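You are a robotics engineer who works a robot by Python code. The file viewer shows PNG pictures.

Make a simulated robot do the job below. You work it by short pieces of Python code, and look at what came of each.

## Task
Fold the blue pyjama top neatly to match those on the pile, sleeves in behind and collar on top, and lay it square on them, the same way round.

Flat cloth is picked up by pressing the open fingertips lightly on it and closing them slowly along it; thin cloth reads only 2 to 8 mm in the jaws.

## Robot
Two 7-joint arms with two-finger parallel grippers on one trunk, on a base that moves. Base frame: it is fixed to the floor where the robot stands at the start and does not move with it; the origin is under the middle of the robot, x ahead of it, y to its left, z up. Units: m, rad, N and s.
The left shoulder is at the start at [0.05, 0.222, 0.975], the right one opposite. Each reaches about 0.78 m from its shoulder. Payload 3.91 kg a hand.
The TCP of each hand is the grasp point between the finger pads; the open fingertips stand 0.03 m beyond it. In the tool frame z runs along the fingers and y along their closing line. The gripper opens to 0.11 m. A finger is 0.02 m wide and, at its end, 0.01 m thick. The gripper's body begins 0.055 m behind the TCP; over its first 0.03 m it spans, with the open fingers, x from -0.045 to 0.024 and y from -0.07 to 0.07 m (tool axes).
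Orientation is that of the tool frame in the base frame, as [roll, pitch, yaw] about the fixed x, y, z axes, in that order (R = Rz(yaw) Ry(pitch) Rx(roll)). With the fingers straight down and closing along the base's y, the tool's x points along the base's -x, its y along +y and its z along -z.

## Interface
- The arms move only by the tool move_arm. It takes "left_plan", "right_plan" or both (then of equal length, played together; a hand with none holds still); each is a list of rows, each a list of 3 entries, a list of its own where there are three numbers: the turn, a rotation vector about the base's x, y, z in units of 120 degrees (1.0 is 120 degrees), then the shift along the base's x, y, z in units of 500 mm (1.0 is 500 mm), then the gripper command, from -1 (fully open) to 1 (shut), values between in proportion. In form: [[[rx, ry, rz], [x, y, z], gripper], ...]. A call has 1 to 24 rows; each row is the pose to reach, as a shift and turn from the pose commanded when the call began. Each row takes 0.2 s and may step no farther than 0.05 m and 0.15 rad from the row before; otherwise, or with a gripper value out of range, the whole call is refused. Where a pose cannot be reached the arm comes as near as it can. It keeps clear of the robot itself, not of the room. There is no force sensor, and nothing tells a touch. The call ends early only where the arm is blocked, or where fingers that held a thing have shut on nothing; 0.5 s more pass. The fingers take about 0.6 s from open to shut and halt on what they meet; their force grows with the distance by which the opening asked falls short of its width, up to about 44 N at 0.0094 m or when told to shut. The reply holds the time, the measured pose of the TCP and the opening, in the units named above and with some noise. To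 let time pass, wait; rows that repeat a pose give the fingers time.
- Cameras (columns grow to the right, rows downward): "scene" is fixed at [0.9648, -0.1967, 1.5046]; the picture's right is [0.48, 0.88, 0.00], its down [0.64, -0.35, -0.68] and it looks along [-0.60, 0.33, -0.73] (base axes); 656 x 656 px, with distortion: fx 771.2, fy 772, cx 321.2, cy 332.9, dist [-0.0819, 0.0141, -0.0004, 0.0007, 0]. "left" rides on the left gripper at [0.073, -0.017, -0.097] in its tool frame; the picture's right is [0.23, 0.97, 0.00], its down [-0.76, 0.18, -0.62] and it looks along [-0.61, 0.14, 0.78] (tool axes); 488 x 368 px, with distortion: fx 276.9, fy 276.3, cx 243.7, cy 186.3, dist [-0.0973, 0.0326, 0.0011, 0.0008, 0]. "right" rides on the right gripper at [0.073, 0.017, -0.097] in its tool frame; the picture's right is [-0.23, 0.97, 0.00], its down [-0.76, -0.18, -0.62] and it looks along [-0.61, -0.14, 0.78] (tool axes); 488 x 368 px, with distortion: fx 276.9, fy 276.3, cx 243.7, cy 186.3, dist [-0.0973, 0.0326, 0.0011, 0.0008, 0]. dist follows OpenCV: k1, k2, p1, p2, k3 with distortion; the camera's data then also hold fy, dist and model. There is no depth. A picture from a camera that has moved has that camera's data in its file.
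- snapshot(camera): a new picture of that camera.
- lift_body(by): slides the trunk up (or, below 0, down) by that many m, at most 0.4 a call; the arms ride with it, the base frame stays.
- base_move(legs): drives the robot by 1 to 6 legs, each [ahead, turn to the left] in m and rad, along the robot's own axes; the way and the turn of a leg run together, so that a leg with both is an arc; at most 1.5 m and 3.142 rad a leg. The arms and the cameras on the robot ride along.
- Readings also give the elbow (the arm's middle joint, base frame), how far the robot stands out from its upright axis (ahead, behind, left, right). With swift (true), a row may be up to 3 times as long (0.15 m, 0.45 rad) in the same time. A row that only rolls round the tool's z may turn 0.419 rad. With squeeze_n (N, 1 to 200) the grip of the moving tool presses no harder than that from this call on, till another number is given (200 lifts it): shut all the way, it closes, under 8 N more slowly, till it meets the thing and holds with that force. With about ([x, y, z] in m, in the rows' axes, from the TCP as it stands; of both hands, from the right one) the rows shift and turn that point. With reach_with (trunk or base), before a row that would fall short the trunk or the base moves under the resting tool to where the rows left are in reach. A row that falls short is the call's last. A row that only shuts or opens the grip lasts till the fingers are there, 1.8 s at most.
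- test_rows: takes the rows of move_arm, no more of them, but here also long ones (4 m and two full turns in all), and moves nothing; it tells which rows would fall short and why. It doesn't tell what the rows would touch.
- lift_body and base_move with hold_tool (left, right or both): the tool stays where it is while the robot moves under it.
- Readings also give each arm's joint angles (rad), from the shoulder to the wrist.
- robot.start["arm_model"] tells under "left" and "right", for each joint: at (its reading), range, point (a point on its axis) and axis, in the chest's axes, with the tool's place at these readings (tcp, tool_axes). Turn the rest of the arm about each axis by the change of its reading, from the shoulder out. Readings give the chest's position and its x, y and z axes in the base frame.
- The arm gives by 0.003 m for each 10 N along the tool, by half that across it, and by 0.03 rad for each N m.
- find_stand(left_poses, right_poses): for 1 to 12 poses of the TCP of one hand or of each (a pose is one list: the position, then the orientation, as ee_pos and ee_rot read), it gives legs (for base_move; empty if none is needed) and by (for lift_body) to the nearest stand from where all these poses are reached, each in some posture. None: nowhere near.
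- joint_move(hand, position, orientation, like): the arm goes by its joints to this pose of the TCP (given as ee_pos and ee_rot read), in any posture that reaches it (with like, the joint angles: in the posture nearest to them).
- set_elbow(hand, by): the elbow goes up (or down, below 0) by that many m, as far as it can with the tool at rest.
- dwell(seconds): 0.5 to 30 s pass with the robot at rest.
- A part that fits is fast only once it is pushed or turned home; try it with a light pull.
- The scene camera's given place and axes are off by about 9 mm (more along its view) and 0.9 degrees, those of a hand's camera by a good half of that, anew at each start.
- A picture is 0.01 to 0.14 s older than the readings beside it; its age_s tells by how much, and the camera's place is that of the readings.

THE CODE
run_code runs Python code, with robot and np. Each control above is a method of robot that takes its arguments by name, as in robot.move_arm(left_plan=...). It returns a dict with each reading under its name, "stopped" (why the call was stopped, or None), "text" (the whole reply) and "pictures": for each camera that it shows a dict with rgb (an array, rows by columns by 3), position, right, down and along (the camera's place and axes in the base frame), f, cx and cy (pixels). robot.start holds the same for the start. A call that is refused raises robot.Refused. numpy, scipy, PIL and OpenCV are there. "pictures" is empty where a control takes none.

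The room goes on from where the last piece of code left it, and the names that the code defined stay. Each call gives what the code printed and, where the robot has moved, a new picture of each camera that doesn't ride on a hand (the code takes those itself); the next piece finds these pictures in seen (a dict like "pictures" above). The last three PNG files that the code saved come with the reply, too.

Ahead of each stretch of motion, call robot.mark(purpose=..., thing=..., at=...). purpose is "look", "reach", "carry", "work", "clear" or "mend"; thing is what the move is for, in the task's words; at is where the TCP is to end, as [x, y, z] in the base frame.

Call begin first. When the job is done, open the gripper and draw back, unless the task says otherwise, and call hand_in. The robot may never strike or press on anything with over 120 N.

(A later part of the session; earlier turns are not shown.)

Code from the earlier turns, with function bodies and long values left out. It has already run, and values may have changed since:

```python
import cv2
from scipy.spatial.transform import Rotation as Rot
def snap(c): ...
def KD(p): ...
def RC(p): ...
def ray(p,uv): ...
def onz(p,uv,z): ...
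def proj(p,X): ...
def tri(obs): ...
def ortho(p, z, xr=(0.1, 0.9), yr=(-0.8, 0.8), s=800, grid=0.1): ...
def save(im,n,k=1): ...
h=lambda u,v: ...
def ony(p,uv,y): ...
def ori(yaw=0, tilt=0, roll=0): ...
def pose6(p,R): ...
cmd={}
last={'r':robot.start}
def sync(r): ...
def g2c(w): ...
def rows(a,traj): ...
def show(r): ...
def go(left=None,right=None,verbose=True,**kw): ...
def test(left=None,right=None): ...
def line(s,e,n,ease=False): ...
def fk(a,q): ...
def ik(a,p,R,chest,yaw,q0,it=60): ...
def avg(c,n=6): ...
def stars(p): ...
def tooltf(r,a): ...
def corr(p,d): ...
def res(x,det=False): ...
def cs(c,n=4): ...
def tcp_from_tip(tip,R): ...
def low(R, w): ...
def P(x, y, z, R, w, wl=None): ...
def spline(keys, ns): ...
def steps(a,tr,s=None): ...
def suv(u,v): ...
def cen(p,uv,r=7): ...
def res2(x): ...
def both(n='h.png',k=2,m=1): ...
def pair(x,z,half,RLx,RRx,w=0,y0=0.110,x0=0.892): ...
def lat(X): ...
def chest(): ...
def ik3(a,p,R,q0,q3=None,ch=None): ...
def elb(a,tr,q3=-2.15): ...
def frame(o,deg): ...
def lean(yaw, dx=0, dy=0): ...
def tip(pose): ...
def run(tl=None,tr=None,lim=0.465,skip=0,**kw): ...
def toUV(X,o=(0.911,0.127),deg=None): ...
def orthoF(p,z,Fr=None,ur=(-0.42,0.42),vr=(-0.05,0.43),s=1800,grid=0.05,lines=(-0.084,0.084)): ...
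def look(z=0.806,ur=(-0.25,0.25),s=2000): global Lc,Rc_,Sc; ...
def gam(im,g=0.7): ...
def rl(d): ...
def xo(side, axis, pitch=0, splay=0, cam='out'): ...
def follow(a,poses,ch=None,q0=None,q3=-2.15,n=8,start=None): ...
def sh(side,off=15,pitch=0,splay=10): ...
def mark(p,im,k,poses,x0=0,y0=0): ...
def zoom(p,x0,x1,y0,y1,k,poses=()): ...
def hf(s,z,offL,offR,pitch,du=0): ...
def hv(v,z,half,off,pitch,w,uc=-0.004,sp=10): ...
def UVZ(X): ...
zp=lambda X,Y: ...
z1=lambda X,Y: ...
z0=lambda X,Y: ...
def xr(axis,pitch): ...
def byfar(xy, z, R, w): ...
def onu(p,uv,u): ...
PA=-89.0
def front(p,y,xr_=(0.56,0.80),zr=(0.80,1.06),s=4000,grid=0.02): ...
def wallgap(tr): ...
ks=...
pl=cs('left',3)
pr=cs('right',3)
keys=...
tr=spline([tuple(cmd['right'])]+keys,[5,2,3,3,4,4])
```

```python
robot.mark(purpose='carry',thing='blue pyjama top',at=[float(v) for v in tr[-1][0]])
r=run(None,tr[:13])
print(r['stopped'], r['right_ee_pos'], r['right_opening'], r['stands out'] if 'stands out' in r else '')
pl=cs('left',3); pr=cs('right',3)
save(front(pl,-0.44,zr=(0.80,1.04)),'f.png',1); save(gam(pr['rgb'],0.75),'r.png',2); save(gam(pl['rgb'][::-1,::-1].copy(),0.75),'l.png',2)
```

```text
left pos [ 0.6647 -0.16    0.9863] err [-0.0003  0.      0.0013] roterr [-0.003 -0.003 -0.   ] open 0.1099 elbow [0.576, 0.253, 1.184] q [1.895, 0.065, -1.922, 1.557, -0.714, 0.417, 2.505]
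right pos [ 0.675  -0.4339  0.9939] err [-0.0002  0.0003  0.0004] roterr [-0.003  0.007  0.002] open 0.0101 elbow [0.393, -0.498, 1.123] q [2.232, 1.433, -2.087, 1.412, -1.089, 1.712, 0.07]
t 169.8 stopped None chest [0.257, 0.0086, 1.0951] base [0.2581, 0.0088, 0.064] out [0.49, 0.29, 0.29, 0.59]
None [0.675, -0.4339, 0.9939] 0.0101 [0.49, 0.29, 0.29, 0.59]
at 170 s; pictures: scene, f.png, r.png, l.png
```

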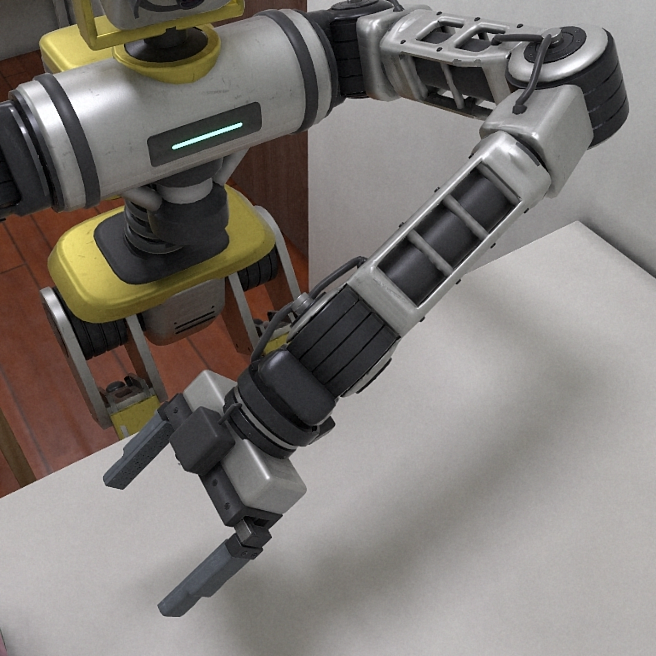

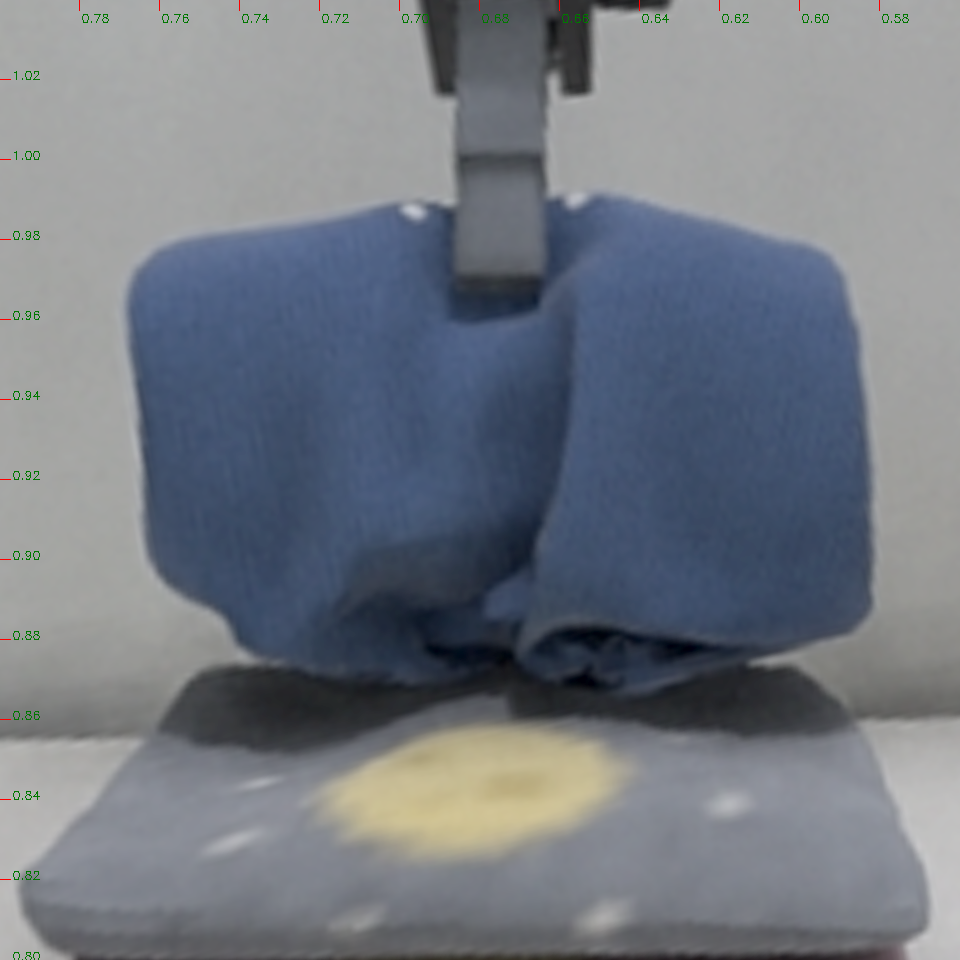

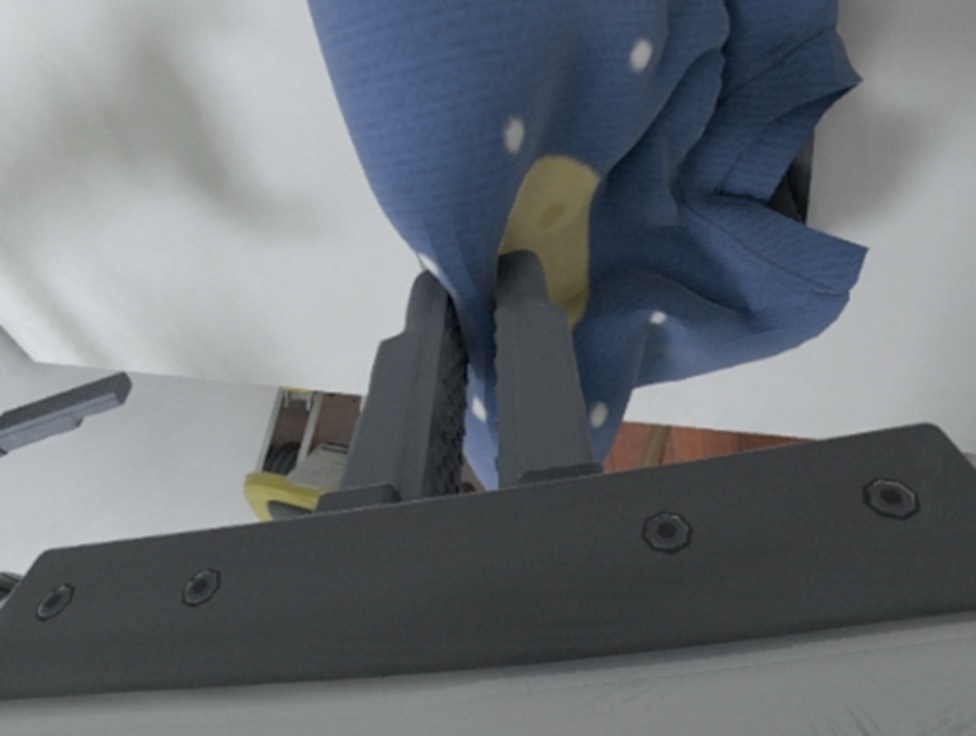

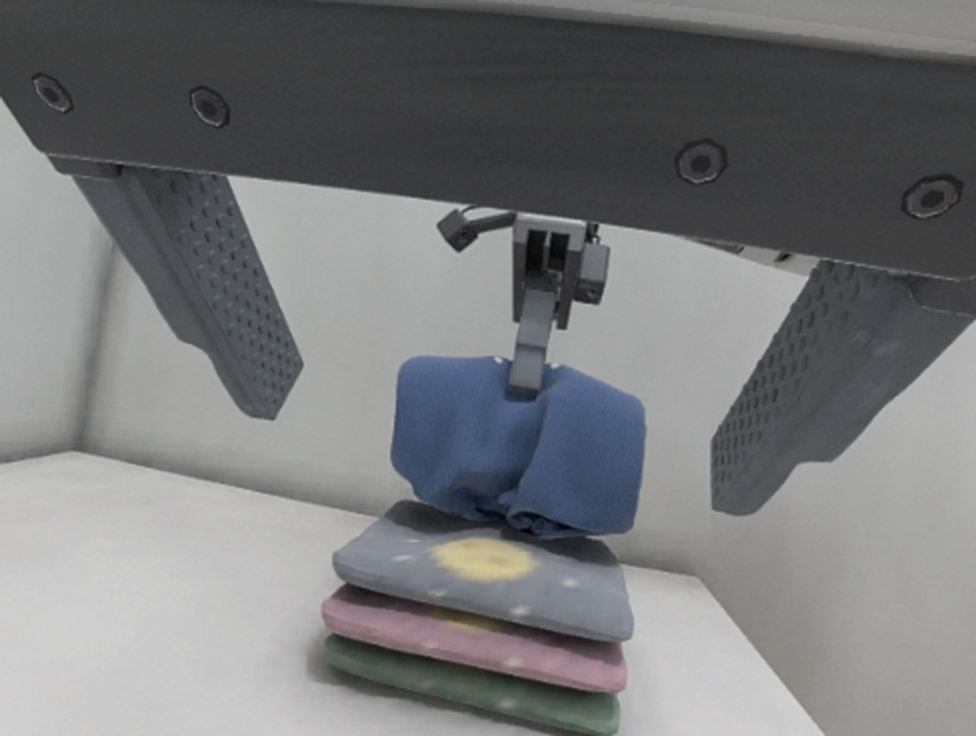

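```python
pl=cs('left',8); pr=cs('right',6)
im=front(pl,-0.44,zr=(0.83,0.95),s=5000); save(gam(im,0.7),'f.png',1)
save(gam(ortho(pr,0.885,xr=(0.54,0.80),yr=(-0.58,-0.30),s=3500,grid=0.02),0.7),'o.png',1)
print(pl['position'],pr['position'])
```

```text
[ 0.6484 -0.0442  0.9853] [ 0.7456 -0.4882  1.0723]
at 170 s; pictures: f.png, o.png
```

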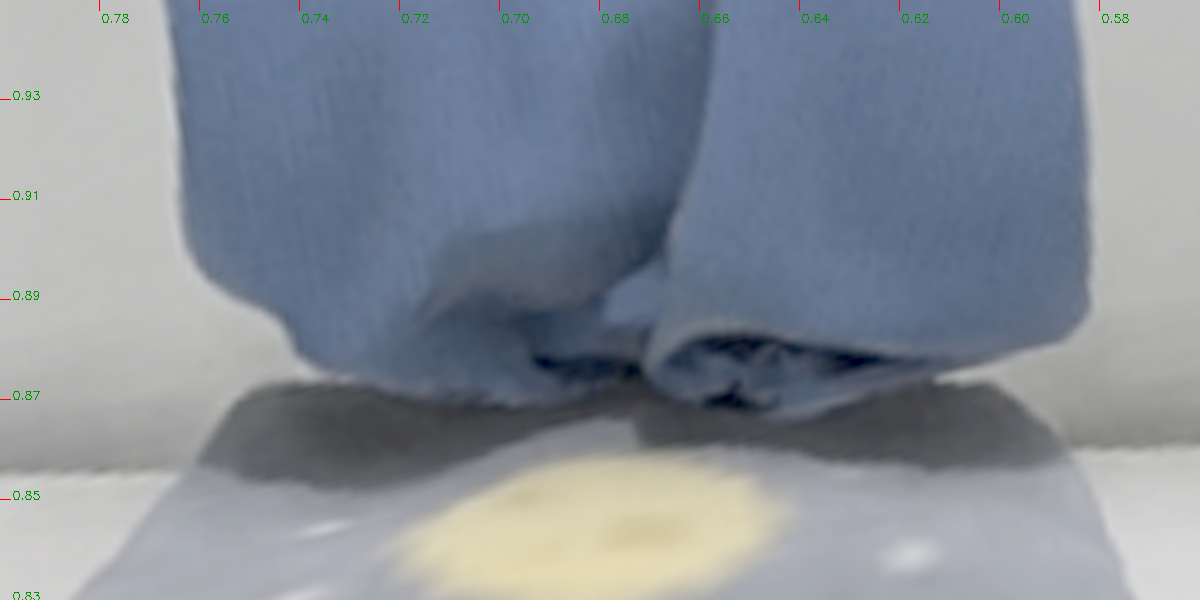

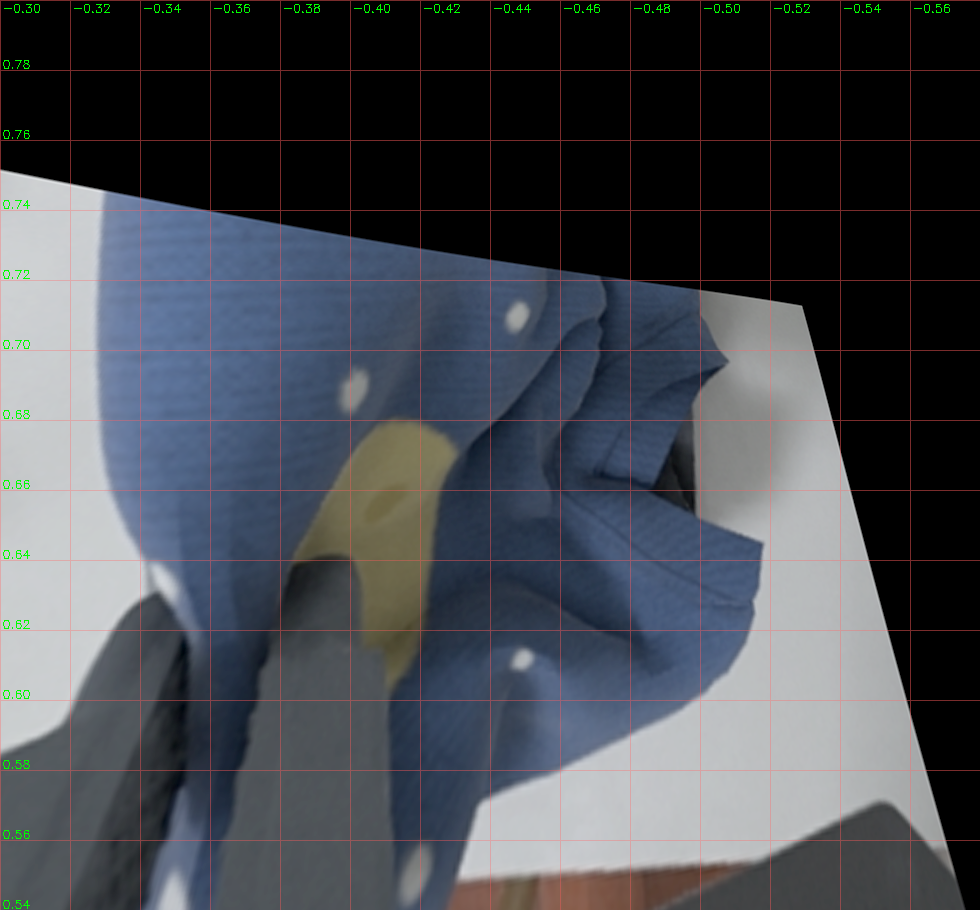

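```python
r=run(None,tr[13:])
pl=cs('left',6); pr=cs('right',4)
save(gam(front(pl,-0.35,zr=(0.80,0.98)),0.8),'f.png',1); save(gam(pr['rgb'],0.75),'r.png',2); save(gam(pl['rgb'][::-1,::-1].copy(),0.75),'l.png',2)
```

```text
left pos [ 0.6645 -0.1601  0.9864] err [-0.0005 -0.0001  0.0014] roterr [-0.001 -0.003 -0.002] open 0.1099 elbow [0.576, 0.253, 1.184] q [1.895, 0.065, -1.922, 1.559, -0.714, 0.417, 2.505]
right pos [ 0.6757 -0.3564  0.9262] err [-0.0002  0.0003  0.0017] roterr [-0.002  0.002  0.004] open 0.0101 elbow [0.443, -0.478, 1.145] q [2.115, 1.232, -2.164, 1.923, -1.625, 1.599, 0.682]
t 172.0 stopped None chest [0.2568, 0.0085, 1.0951] base [0.2581, 0.0087, 0.064] out [0.5, 0.29, 0.29, 0.57]
at 172 s; pictures: scene, f.png, r.png, l.png
```

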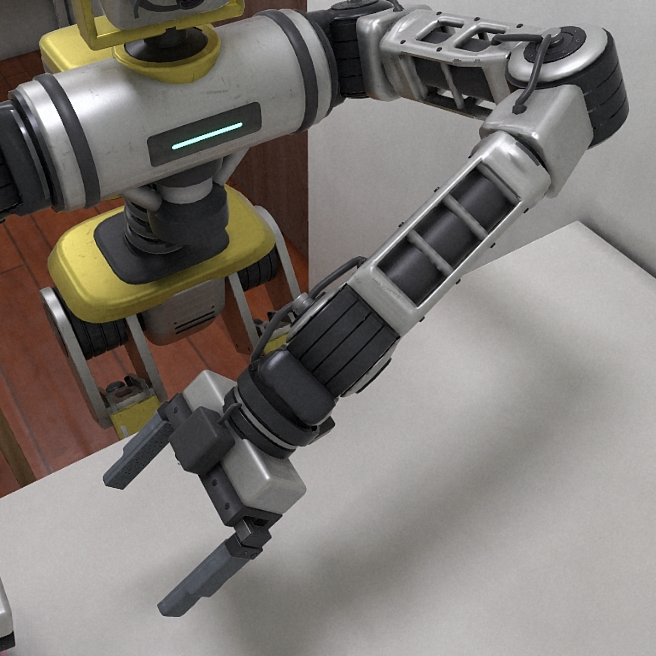

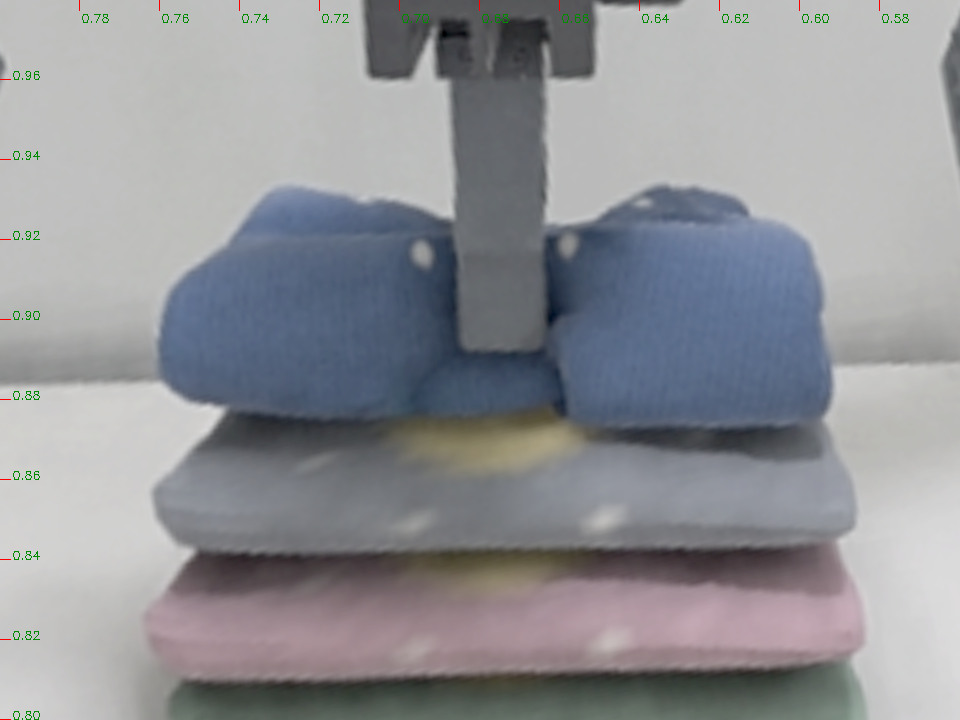

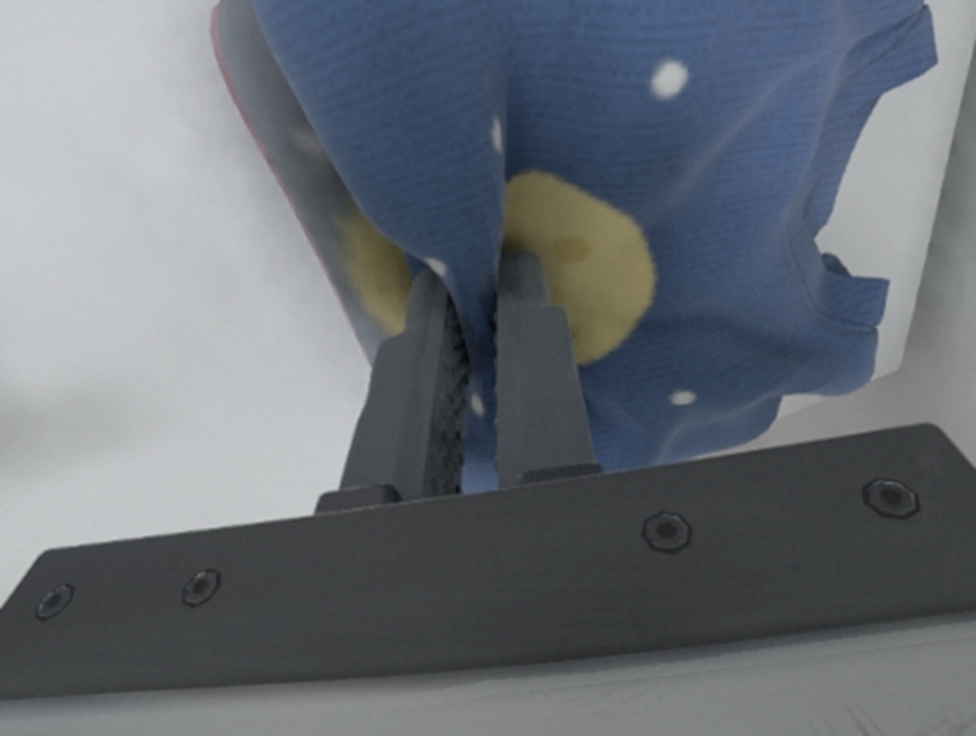

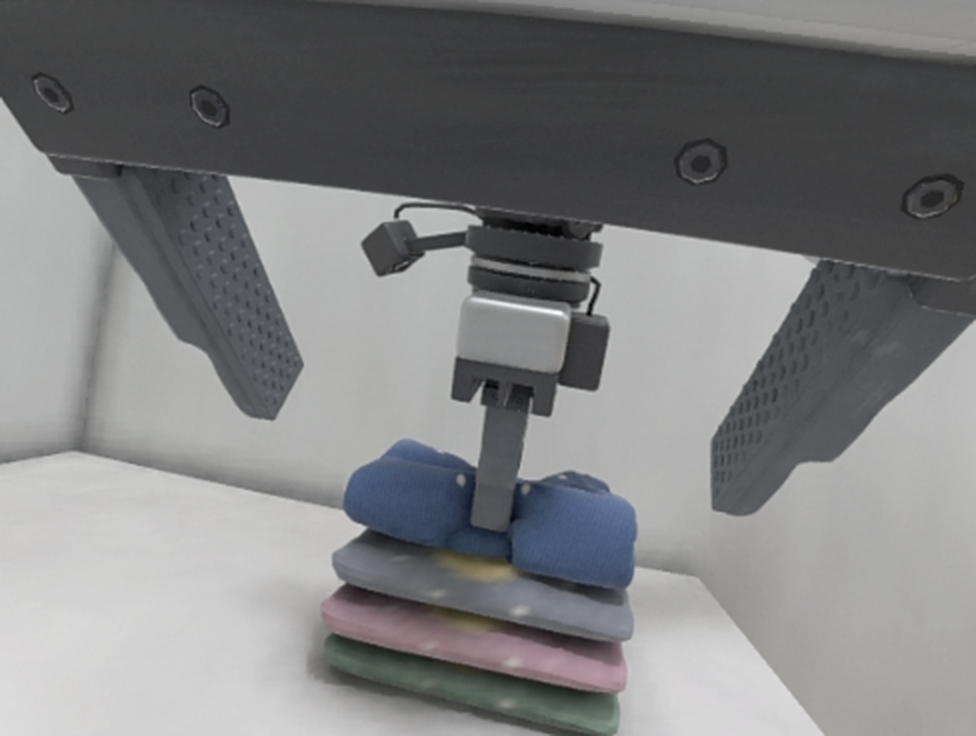

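```python
save(gam(ortho(pr,0.895,xr=(0.54,0.76),yr=(-0.56,-0.28),s=3500,grid=0.02),0.7),'o.png',1)
save(zoom(pl,np.array([0.68,-0.4,0.88]),0.15) if False else gam(cv2.resize(pl['rgb'][::-1,::-1][200:368,140:340].copy(),None,fx=5,fy=5,interpolation=cv2.INTER_CUBIC),0.7),'l.png',1)
print(pr['position'])
for uv in [(930,8),(935,62),(818,240),(888,280),(878,326),(872,380),(780,400),(760,445),(668,80),(683,398)]:
    print(uv,[np.round(onz(pr,uv[0]/2,uv[1]/2,z)[:2],3) for z in (0.88,0.89,0.90,0.91)])
```

```text
[ 0.7449 -0.3504  1.022 ]
Traceback (most recent call last):
  File "code68", line 5, in <module>
    print(uv,[np.round(onz(pr,uv[0]/2,uv[1]/2,z)[:2],3) for z in (0.88,0.89,0.90,0.91)])
                       ~~~^^^^^^^^^^^^^^^^^^^^^^
TypeError: onz() takes 3 positional arguments but 4 were given
at 172 s; pictures: o.png, l.png
```

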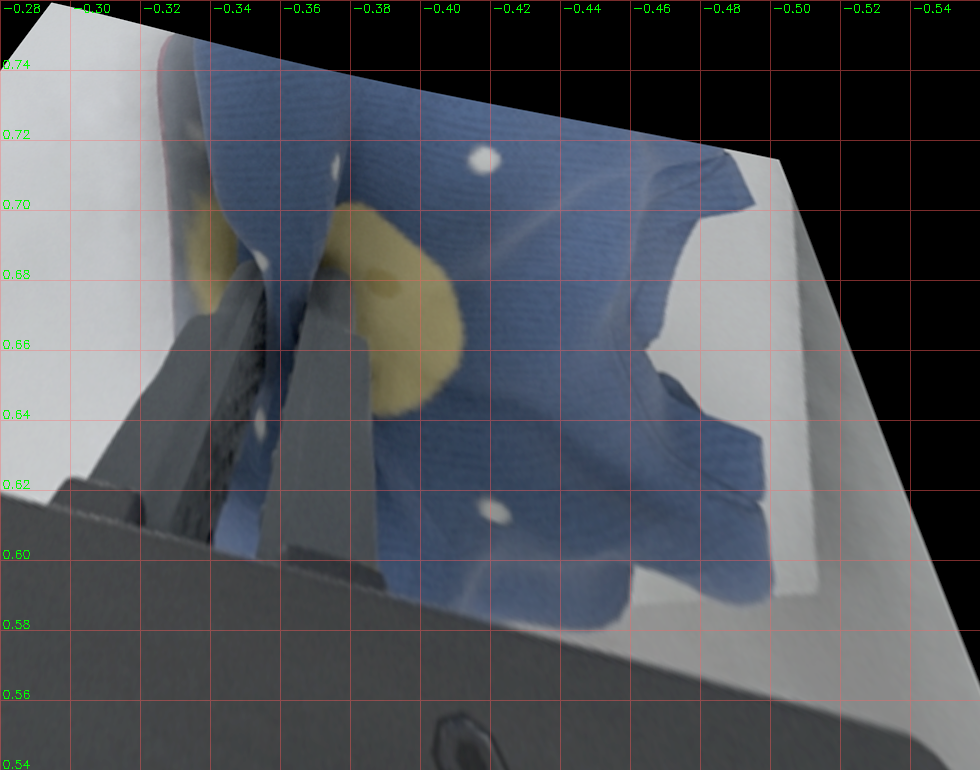

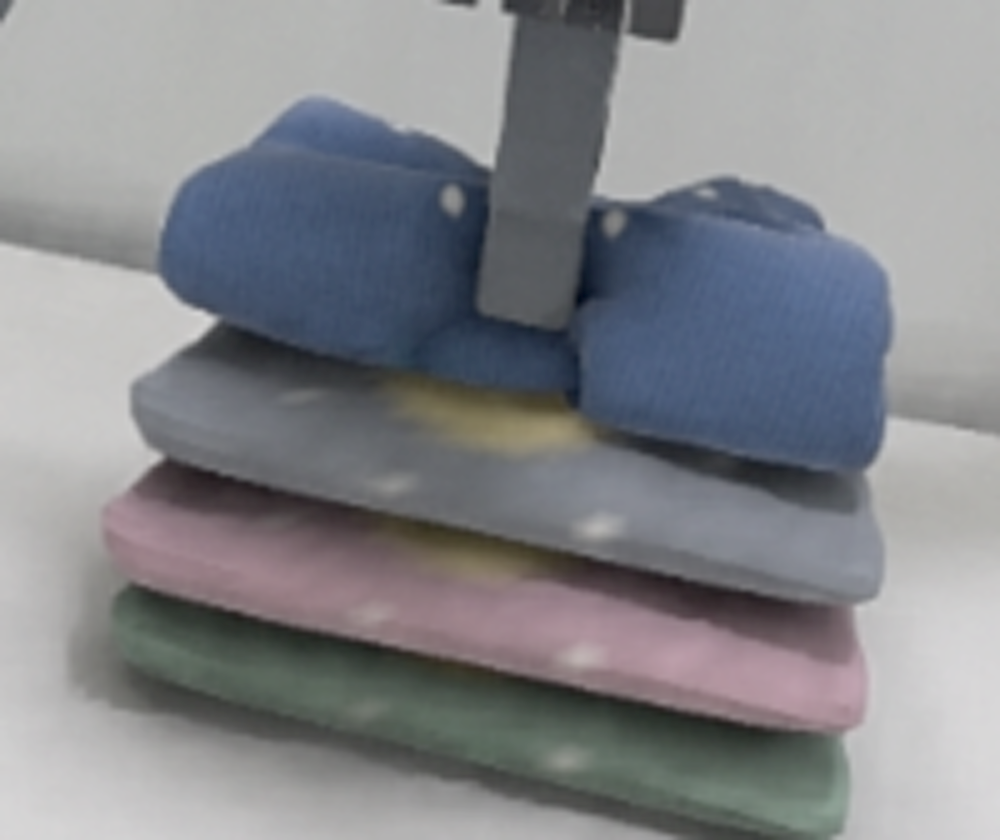

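```python
def Lpix(u,v): # zoomed, flipped crop -> raw pixel
    uu=(u+0.5)/5-0.5+140; vv=(v+0.5)/5-0.5+200
    return (487-uu,367-vv)
for a,b in [((706,190),(683,398)),((402,127),(668,80)),((452,200),(436,264)),((614,222),(477,404))]:
    try: print(tri([(pl,Lpix(*a)),(pr,(b[0]/2-0.25,b[1]/2-0.25))]))
    except Exception as e: print(e)
```

```text
(array([ 0.638 , -0.408 ,  0.9191]), [array([ 0.3, -0.2]), array([0.4, 0.7])])
(array([ 0.7199, -0.4047,  0.9205]), [array([ 0.4, -0.1]), array([0.6, 1.3])])
(array([ 0.6954, -0.3539,  0.9155]), [array([ 0.3, -0.1]), array([0.4, 0.6])])
(array([ 0.6582, -0.3536,  0.9181]), [array([ 0.1, -0.1]), array([0.1, 0.2])])
at 172 s; pictures: none, as the robot has not moved
```

```python
def lview(tcp,yaw,dy=-52): 
    return (np.array(tcp,float),Rot.from_euler('z',yaw,degrees=True)*lean(270,0,dy),0.11)
for tcp,yaw in [((0.52,-0.26,0.915),35),((0.50,-0.28,0.915),45),((0.50,-0.31,0.915),50),((0.49,-0.33,0.915),58)]:
    e=lview(tcp,yaw); tl=line(tuple(cmd['left']),e,9,True)
    cam=e[0]+e[1].apply([0.073,-0.017,-0.097]); wr=e[0]+e[1].apply([0,0,-0.2])
    print(tcp,yaw,'cam',cam.round(3),'wrist',wr.round(3),steps('left',tl),test(tl,None)[:200],elb('left',tl,-2.1).max())
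```

```text
(0.52, -0.26, 0.915) 35 cam [ 0.436 -0.17   0.917] wrist [ 0.43  -0.131  1.038] (np.float64(0.026259849568223675), 0.08463290680109677) every row is in reach 0.196
(0.5, -0.28, 0.915) 45 cam [ 0.402 -0.206  0.917] wrist [ 0.389 -0.169  1.038] (np.float64(0.029883883616219884), 0.10881373731569584) left hand would fall short: row 8, 9 (row 8: joint 2 at its end (1 is at the shoulder); short by 0.017 m and 0.052 rad; no clear posture reaches the last pose from here; it does with the base -0.1 m a 0.195
(0.5, -0.31, 0.915) 50 cam [ 0.396 -0.245  0.917] wrist [ 0.379 -0.209  1.038] (np.float64(0.03238094883798486), 0.1209041525729954) left hand would fall short: row 7, 8, 9 (row 7: joint 2 at its end (1 is at the shoulder); short by 0.018 m and 0.07 rad; no clear posture reaches the last pose from here; it does with the tool turned 0.193
(0.49, -0.33, 0.915) 58 cam [ 0.378 -0.28   0.917] wrist [ 0.356 -0.246  1.038] (np.float64(0.035165845124724385), 0.14024881698467487) left hand would fall short: row 6, 7, 8, 9 (row 6: joint 2 at its end (1 is at the shoulder); short by 0.012 m and 0.052 rad; no clear posture reaches the last pose from here; with reach_with the robo 0.191
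at 172 s; pictures: scene
```

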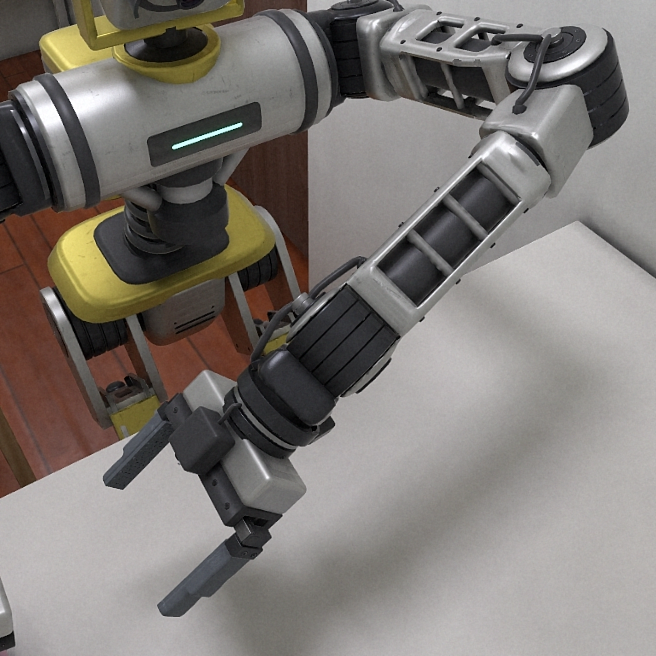

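```python
for tcp,yaw,dy in [((0.50,-0.33,0.93),30,-62),((0.50,-0.33,0.93),35,-62),((0.51,-0.31,0.93),35,-62),((0.49,-0.36,0.93),28,-62),((0.50,-0.37,0.93),33,-62),((0.52,-0.33,0.93),38,-62)]:
    e=lview(tcp,yaw,dy); tl=line(tuple(cmd['left']),e,9,True)
    cam=e[0]+e[1].apply([0.073,-0.017,-0.097]); wr=e[0]+e[1].apply([0,0,-0.2])
    print(tcp,yaw,'cam',cam.round(3),'wrist',wr.round(3),np.round(steps('left',tl),3),test(tl,None)[:130])
```

```text
(0.5, -0.33, 0.93) 30 cam [ 0.425 -0.235  0.911] wrist [ 0.412 -0.177  1.024] [0.034 0.076] left hand would fall short: row 8, 9 (row 8: joint 2 at its end (1 is at the shoulder); short by 0.019 m and 0.035 rad; no clear p
(0.5, -0.33, 0.93) 35 cam [ 0.417 -0.242  0.911] wrist [ 0.399 -0.185  1.024] [0.034 0.088] left hand would fall short: row 8, 9 (row 8: joint 2 at its end (1 is at the shoulder); short by 0.025 m and 0.07 rad; no clear po
(0.51, -0.31, 0.93) 35 cam [ 0.427 -0.222  0.911] wrist [ 0.409 -0.165  1.024] [0.031 0.088] left hand would fall short: row 8, 9 (row 8: joint 2 at its end (1 is at the shoulder); short by 0.007 m and 0.017 rad; no clear p
(0.49, -0.36, 0.93) 28 cam [ 0.419 -0.262  0.911] wrist [ 0.407 -0.204  1.024] [0.038 0.072] left hand would fall short: row 7, 8, 9 (row 7: joint 2 at its end (1 is at the shoulder); short by 0.015 m and 0.035 rad; no clea
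(0.5, -0.37, 0.93) 33 cam [ 0.42  -0.279  0.911] wrist [ 0.404 -0.222  1.024] [0.038 0.083] left hand would fall short: row 7, 8, 9 (row 7: joint 2 at its end (1 is at the shoulder); short by 0.028 m and 0.07 rad; no clear
(0.52, -0.33, 0.93) 38 cam [ 0.433 -0.246  0.911] wrist [ 0.411 -0.191  1.024] [0.032 0.095] left hand would fall short: row 8, 9 (row 8: joint 2 at its end (1 is at the shoulder); short by 0.025 m and 0.07 rad; no clear po
at 172 s; pictures: scene
```

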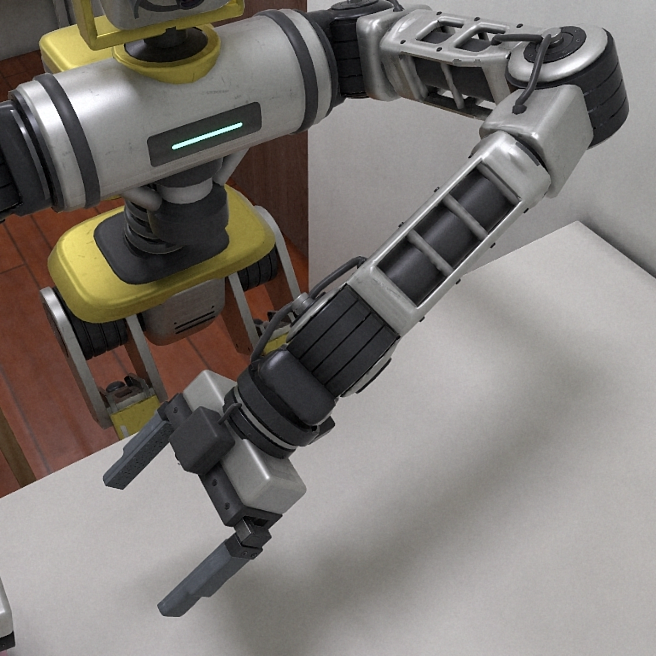

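```python
e=lview((0.525,-0.295,0.93),28,-62); tl=line(tuple(cmd['left']),e,8,True)
robot.mark(purpose='look',thing='blue pyjama top',at=[float(v) for v in e[0]])
r=run(tl,None)
pl2=cs('left',8)
def side(p,x,yr=(-0.54,-0.28),zr=(0.80,0.96),s=4000,grid=0.02):
    ys=np.arange(yr[1],yr[0],-1/s); zs=np.arange(zr[1],zr[0],-1/s)
    Y,Z=np.meshgrid(ys,zs)
    uv=proj(p,np.c_[np.full(Y.size,x),Y.ravel(),Z.ravel()]).astype(np.float32)
    im=cv2.remap(np.ascontiguousarray(p['rgb']),uv[:,0].reshape(Y.shape),uv[:,1].reshape(Y.shape),cv2.INTER_CUBIC)
    im=gam(im,0.65)
    for y in np.arange(yr[0],yr[1],grid): u=int((yr[1]-y)*s); cv2.line(im,(u,0),(u,10),(255,0,0),1); cv2.putText(im,f'{y:.2f}',(u+2,22),0,0.4,(0,120,0),1)
    for z in np.arange(zr[0],zr[1],grid): v=int((zr[1]-z)*s); cv2.line(im,(0,v),(10,v),(255,0,0),1); cv2.putText(im,f'{z:.2f}',(12,v),0,0.4,(0,120,0),1)
    return im
save(side(pl2,0.595),'s.png',1); save(gam(pl2['rgb'][::-1,::-1].copy(),0.7),'l.png',2)
```

```text
left pos [ 0.5254 -0.2947  0.9317] err [0.0004 0.0003 0.0017] roterr [ 0.001 -0.001  0.003] open 0.1099 elbow [0.563, 0.114, 1.057] q [1.443, -0.41, -1.754, 1.698, 0.374, -1.0, 1.382]
right pos [ 0.6756 -0.3564  0.9259] err [-0.0003  0.0003  0.0014] roterr [-0.     0.002  0.004] open 0.0101 elbow [0.442, -0.478, 1.144] q [2.121, 1.234, -2.169, 1.923, -1.621, 1.597, 0.681]
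t 175.6 stopped None chest [0.2569, 0.0085, 1.0944] base [0.2581, 0.0088, 0.064] out [0.5, 0.29, 0.29, 0.57]
at 176 s; pictures: scene, s.png, l.png
```

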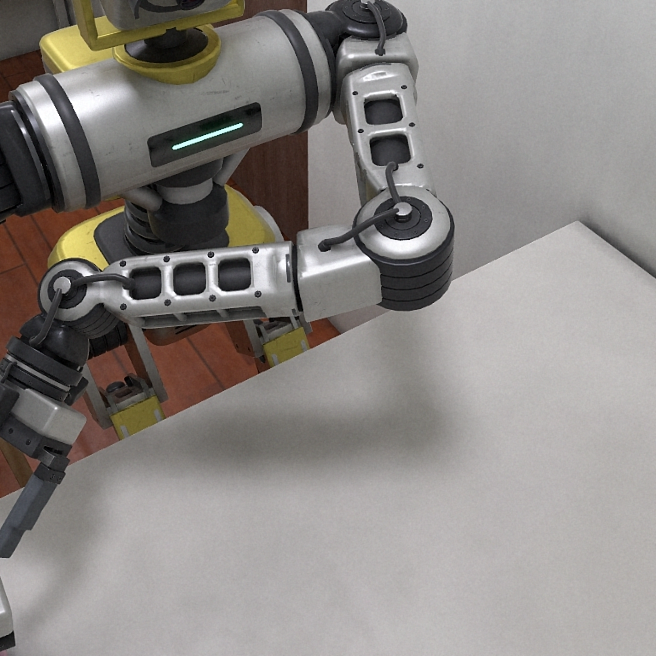

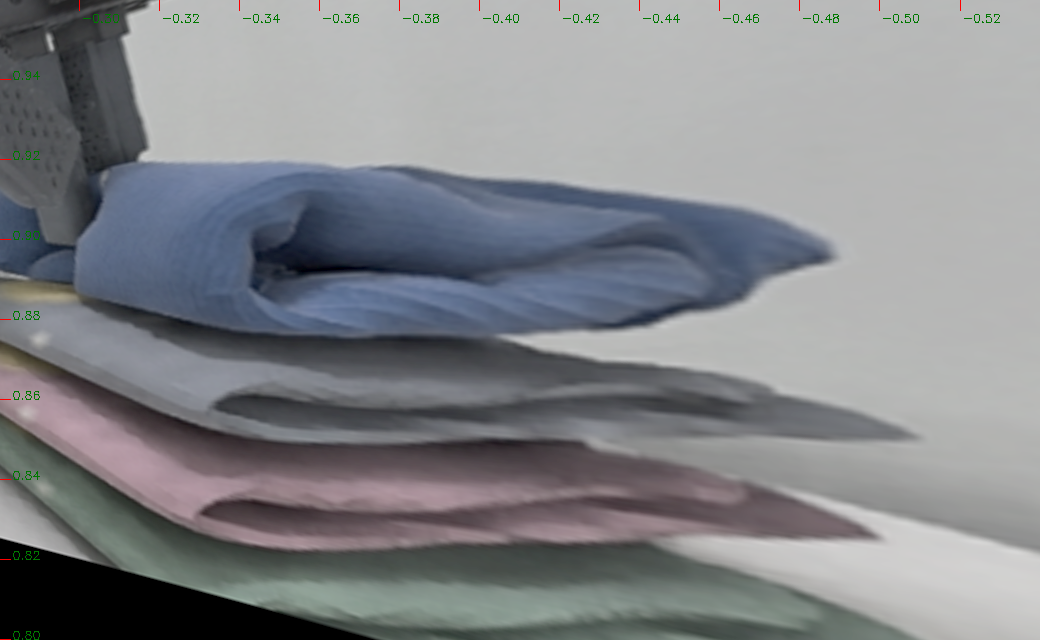

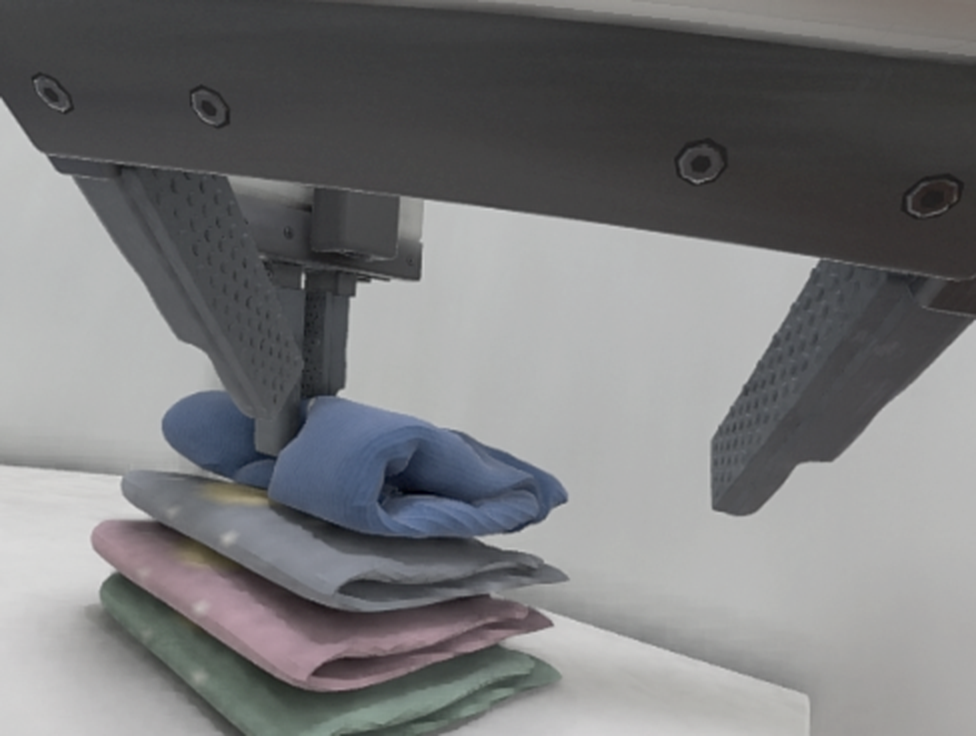

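```python
pl2=cs('left',16)
def enh(im,lo=None,hi=None):
    g=im.astype(np.float32)
    lo=np.percentile(g,1) if lo is None else lo; hi=np.percentile(g,60) if hi is None else hi
    return np.clip((g-lo)/(hi-lo)*235,0,255).astype(np.uint8)
c=pl2['rgb'][::-1,::-1][190:310,150:300].copy()
save(enh(cv2.resize(c,None,fx=7,fy=7,interpolation=cv2.INTER_LANCZOS4),10,140),'l.png',1)
pr2=cs('right',12)
c=pr2['rgb'][0:260,240:488].copy()
save(enh(cv2.resize(c,None,fx=4,fy=4,interpolation=cv2.INTER_LANCZOS4),15,120),'r.png',1)
```

```text
at 176 s; pictures: l.png, r.png
```

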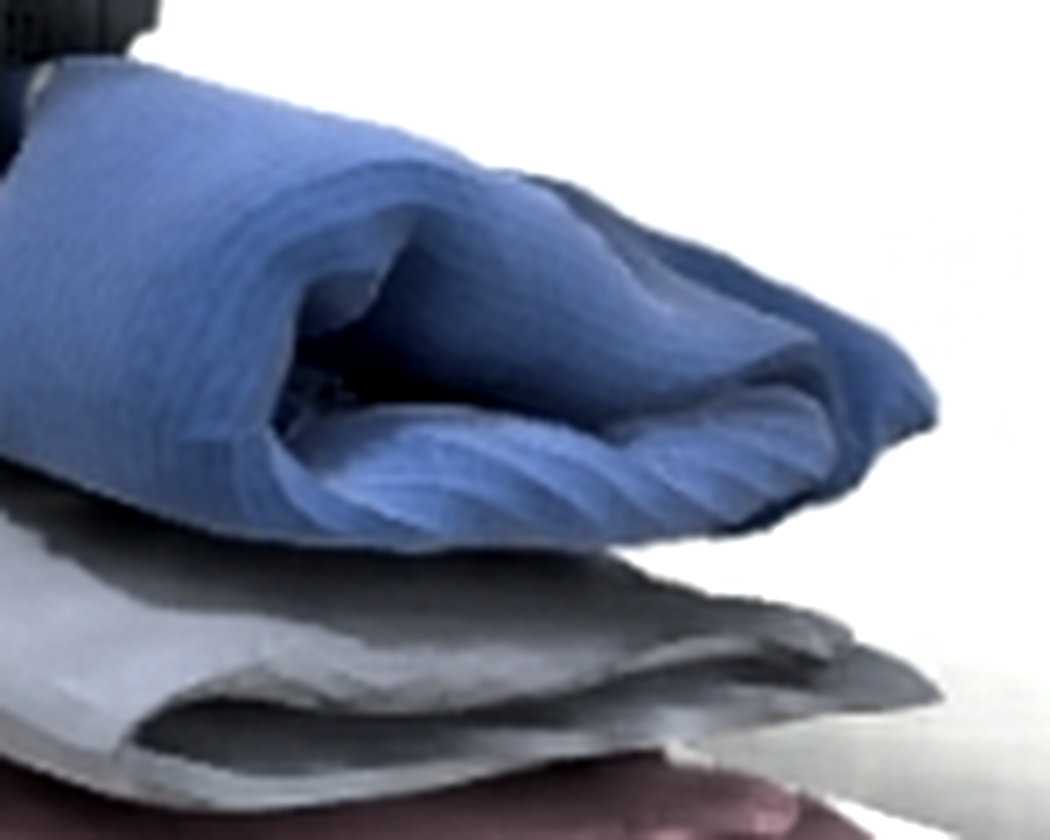

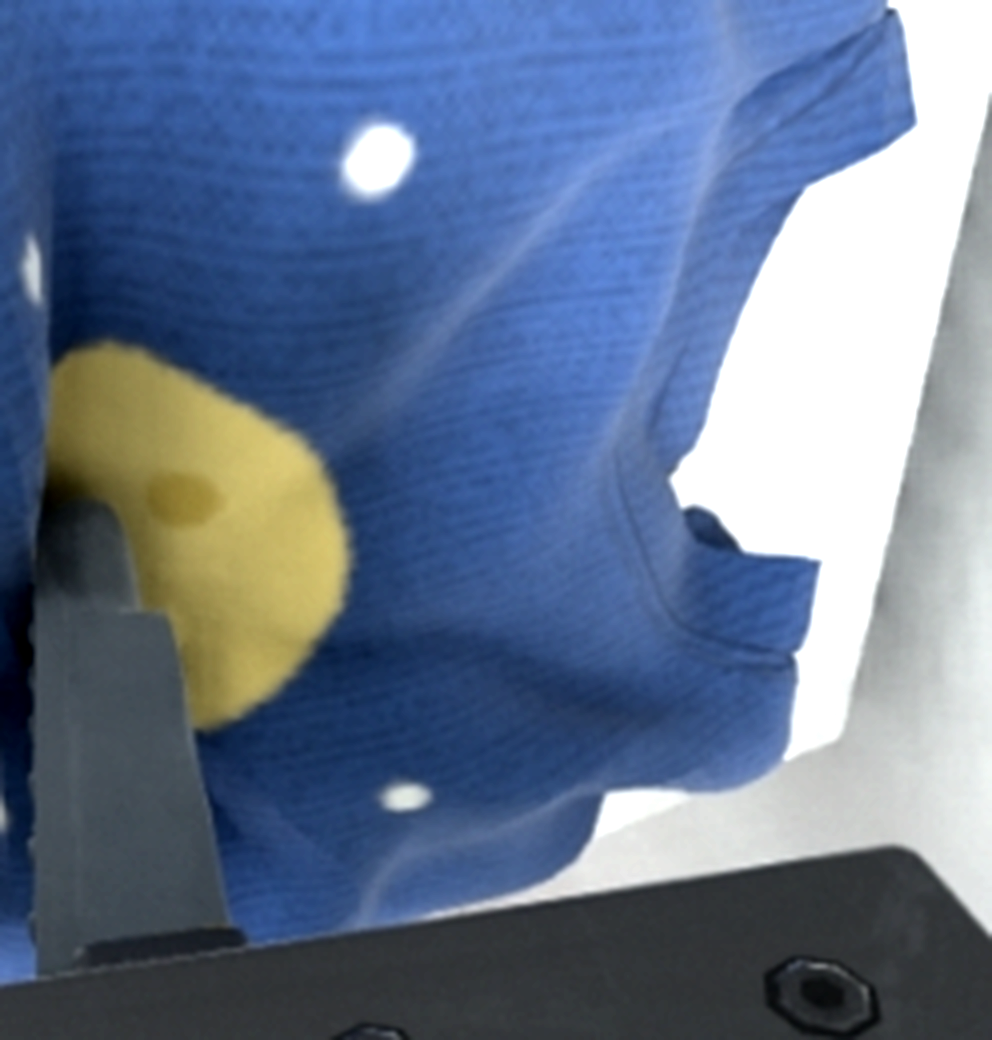

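```python
keys=[P(0.676,-0.385,0.93,xr(PA,-4),0),P(0.675,-0.42,0.99,xr(PA,-14),0)]
tr=spline([tuple(cmd['right'])]+keys,[4,4])
robot.mark(purpose='mend',thing='blue pyjama top',at=[float(v) for v in tr[-1][0]])
r=run(None,tr)
pl2=cs('left',10); pr=cs('right',4)
c=pl2['rgb'][::-1,::-1][110:310,90:330].copy()
save(enh(cv2.resize(c,None,fx=4.5,fy=4.5,interpolation=cv2.INTER_LANCZOS4),5,170),'l.png',1); save(gam(pr['rgb'],0.75),'r.png',2)
```

```text
left pos [ 0.5254 -0.2947  0.9308] err [0.0004 0.0003 0.0008] roterr [-0.001 -0.002  0.001] open 0.1099 elbow [0.563, 0.115, 1.057] q [1.443, -0.408, -1.758, 1.698, 0.372, -0.997, 1.386]
right pos [ 0.6747 -0.4266  1.0227] err [-0.0004  0.0007  0.0012] roterr [-0.007  0.002  0.002] open 0.0098 elbow [0.399, -0.496, 1.13] q [2.232, 1.401, -1.965, 1.506, -1.239, 1.798, 0.201]
t 177.8 stopped None chest [0.2569, 0.0085, 1.0943] base [0.2581, 0.0088, 0.064] out [0.49, 0.29, 0.29, 0.57]
at 179 s; pictures: scene, l.png, r.png
```

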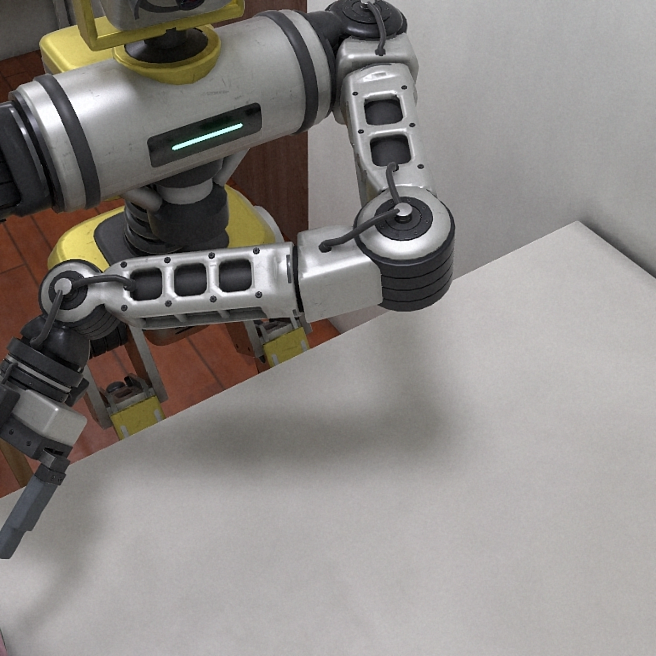

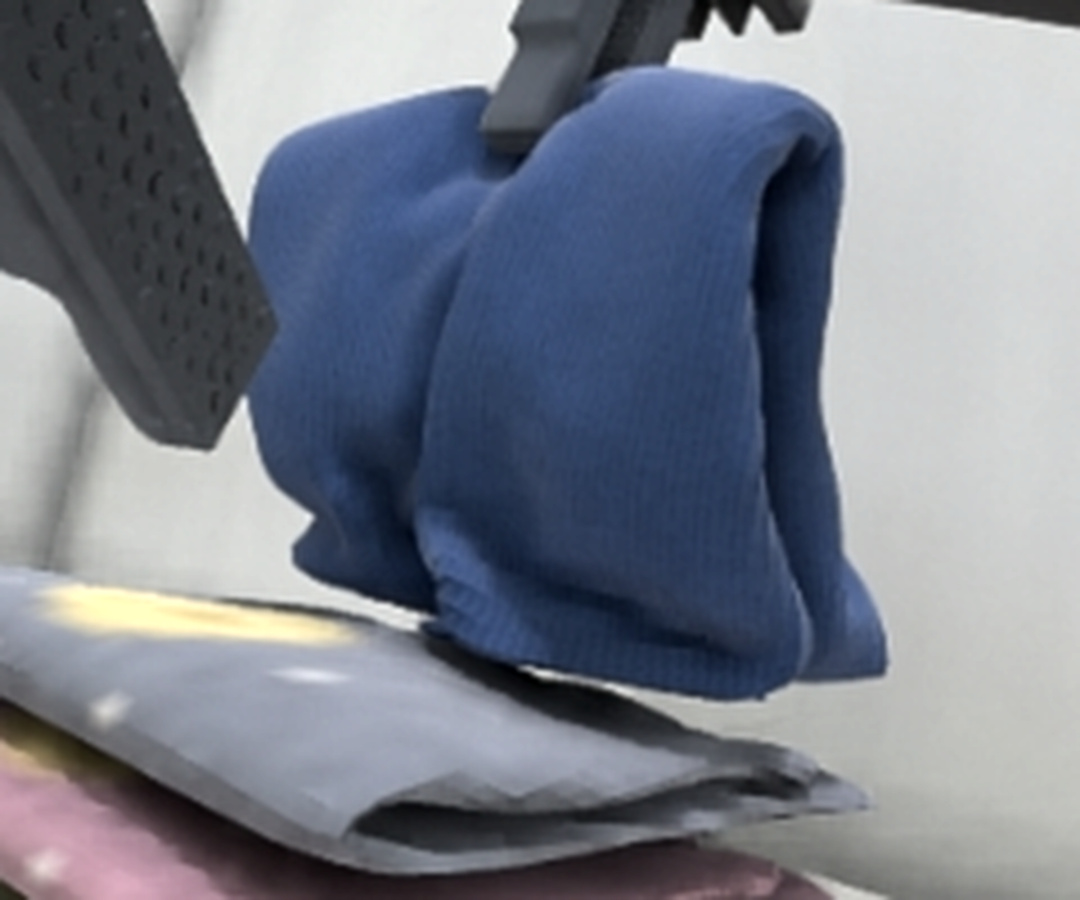

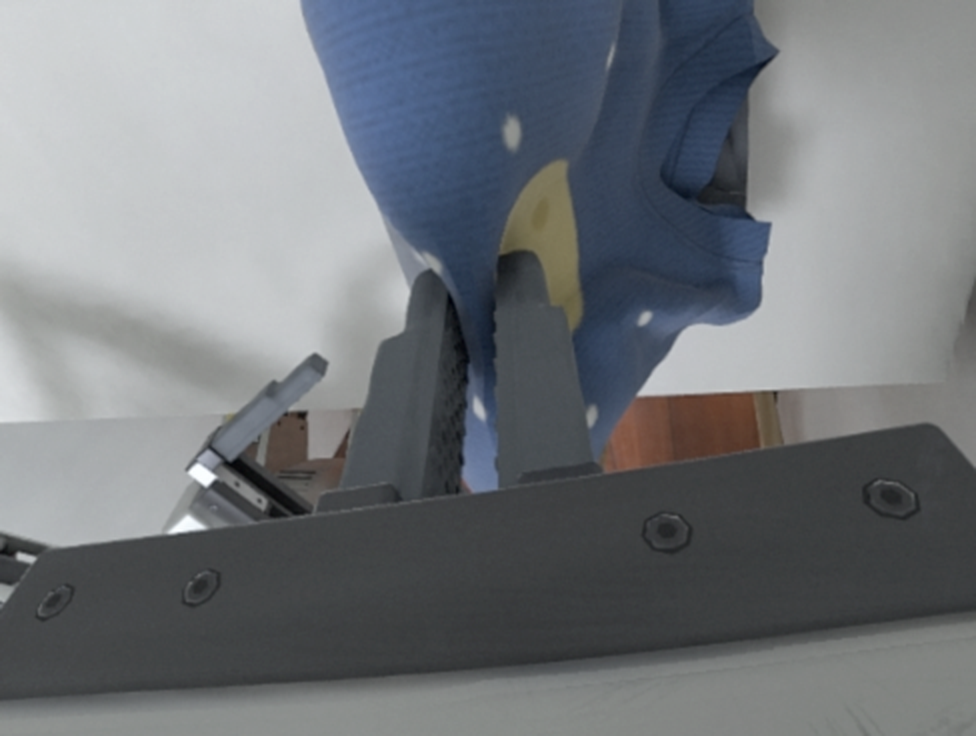

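```python
keys=[P(0.675,-0.43,1.05,xr(PA,-14),0),P(0.674,-0.49,1.078,xr(PA,-4),0),P(0.674,-0.547,1.07,xr(PA,6),0)]
tr=spline([tuple(cmd['right'])]+keys,[3,4,5])
print(wallgap(tr))
robot.mark(purpose='mend',thing='blue pyjama top',at=[float(v) for v in tr[-1][0]])
if wallgap(tr).min()>=0.008:
    r=run(None,tr)
    pl2=cs('left',8); pr=cs('right',4)
    c=pl2['rgb'][::-1,::-1][100:330,120:360].copy()
    save(enh(cv2.resize(c,None,fx=4.5,fy=4.5,interpolation=cv2.INTER_LANCZOS4),5,170),'l.png',1); save(gam(pr['rgb'],0.75),'r.png',2)
```

```text
[0.101 0.097 0.092 0.091 0.085 0.076 0.066 0.058 0.051 0.043 0.035 0.028]
left pos [ 0.5254 -0.2947  0.9308] err [0.0004 0.0003 0.0008] roterr [-0.001 -0.002  0.001] open 0.1099 elbow [0.563, 0.115, 1.057] q [1.442, -0.408, -1.759, 1.698, 0.37, -0.995, 1.386]
right pos [ 0.6739 -0.5434  1.1019] err [-0.      0.0005  0.001 ] roterr [-0.004  0.005  0.004] open 0.0098 elbow [0.414, -0.483, 1.172] q [2.47, 1.262, -2.089, 1.168, -1.593, 1.979, -0.147]
t 181.3 stopped None chest [0.257, 0.0085, 1.0948] base [0.2581, 0.0087, 0.064] out [0.48, 0.29, 0.29, 0.63]
at 184 s; pictures: scene, l.png, r.png
```

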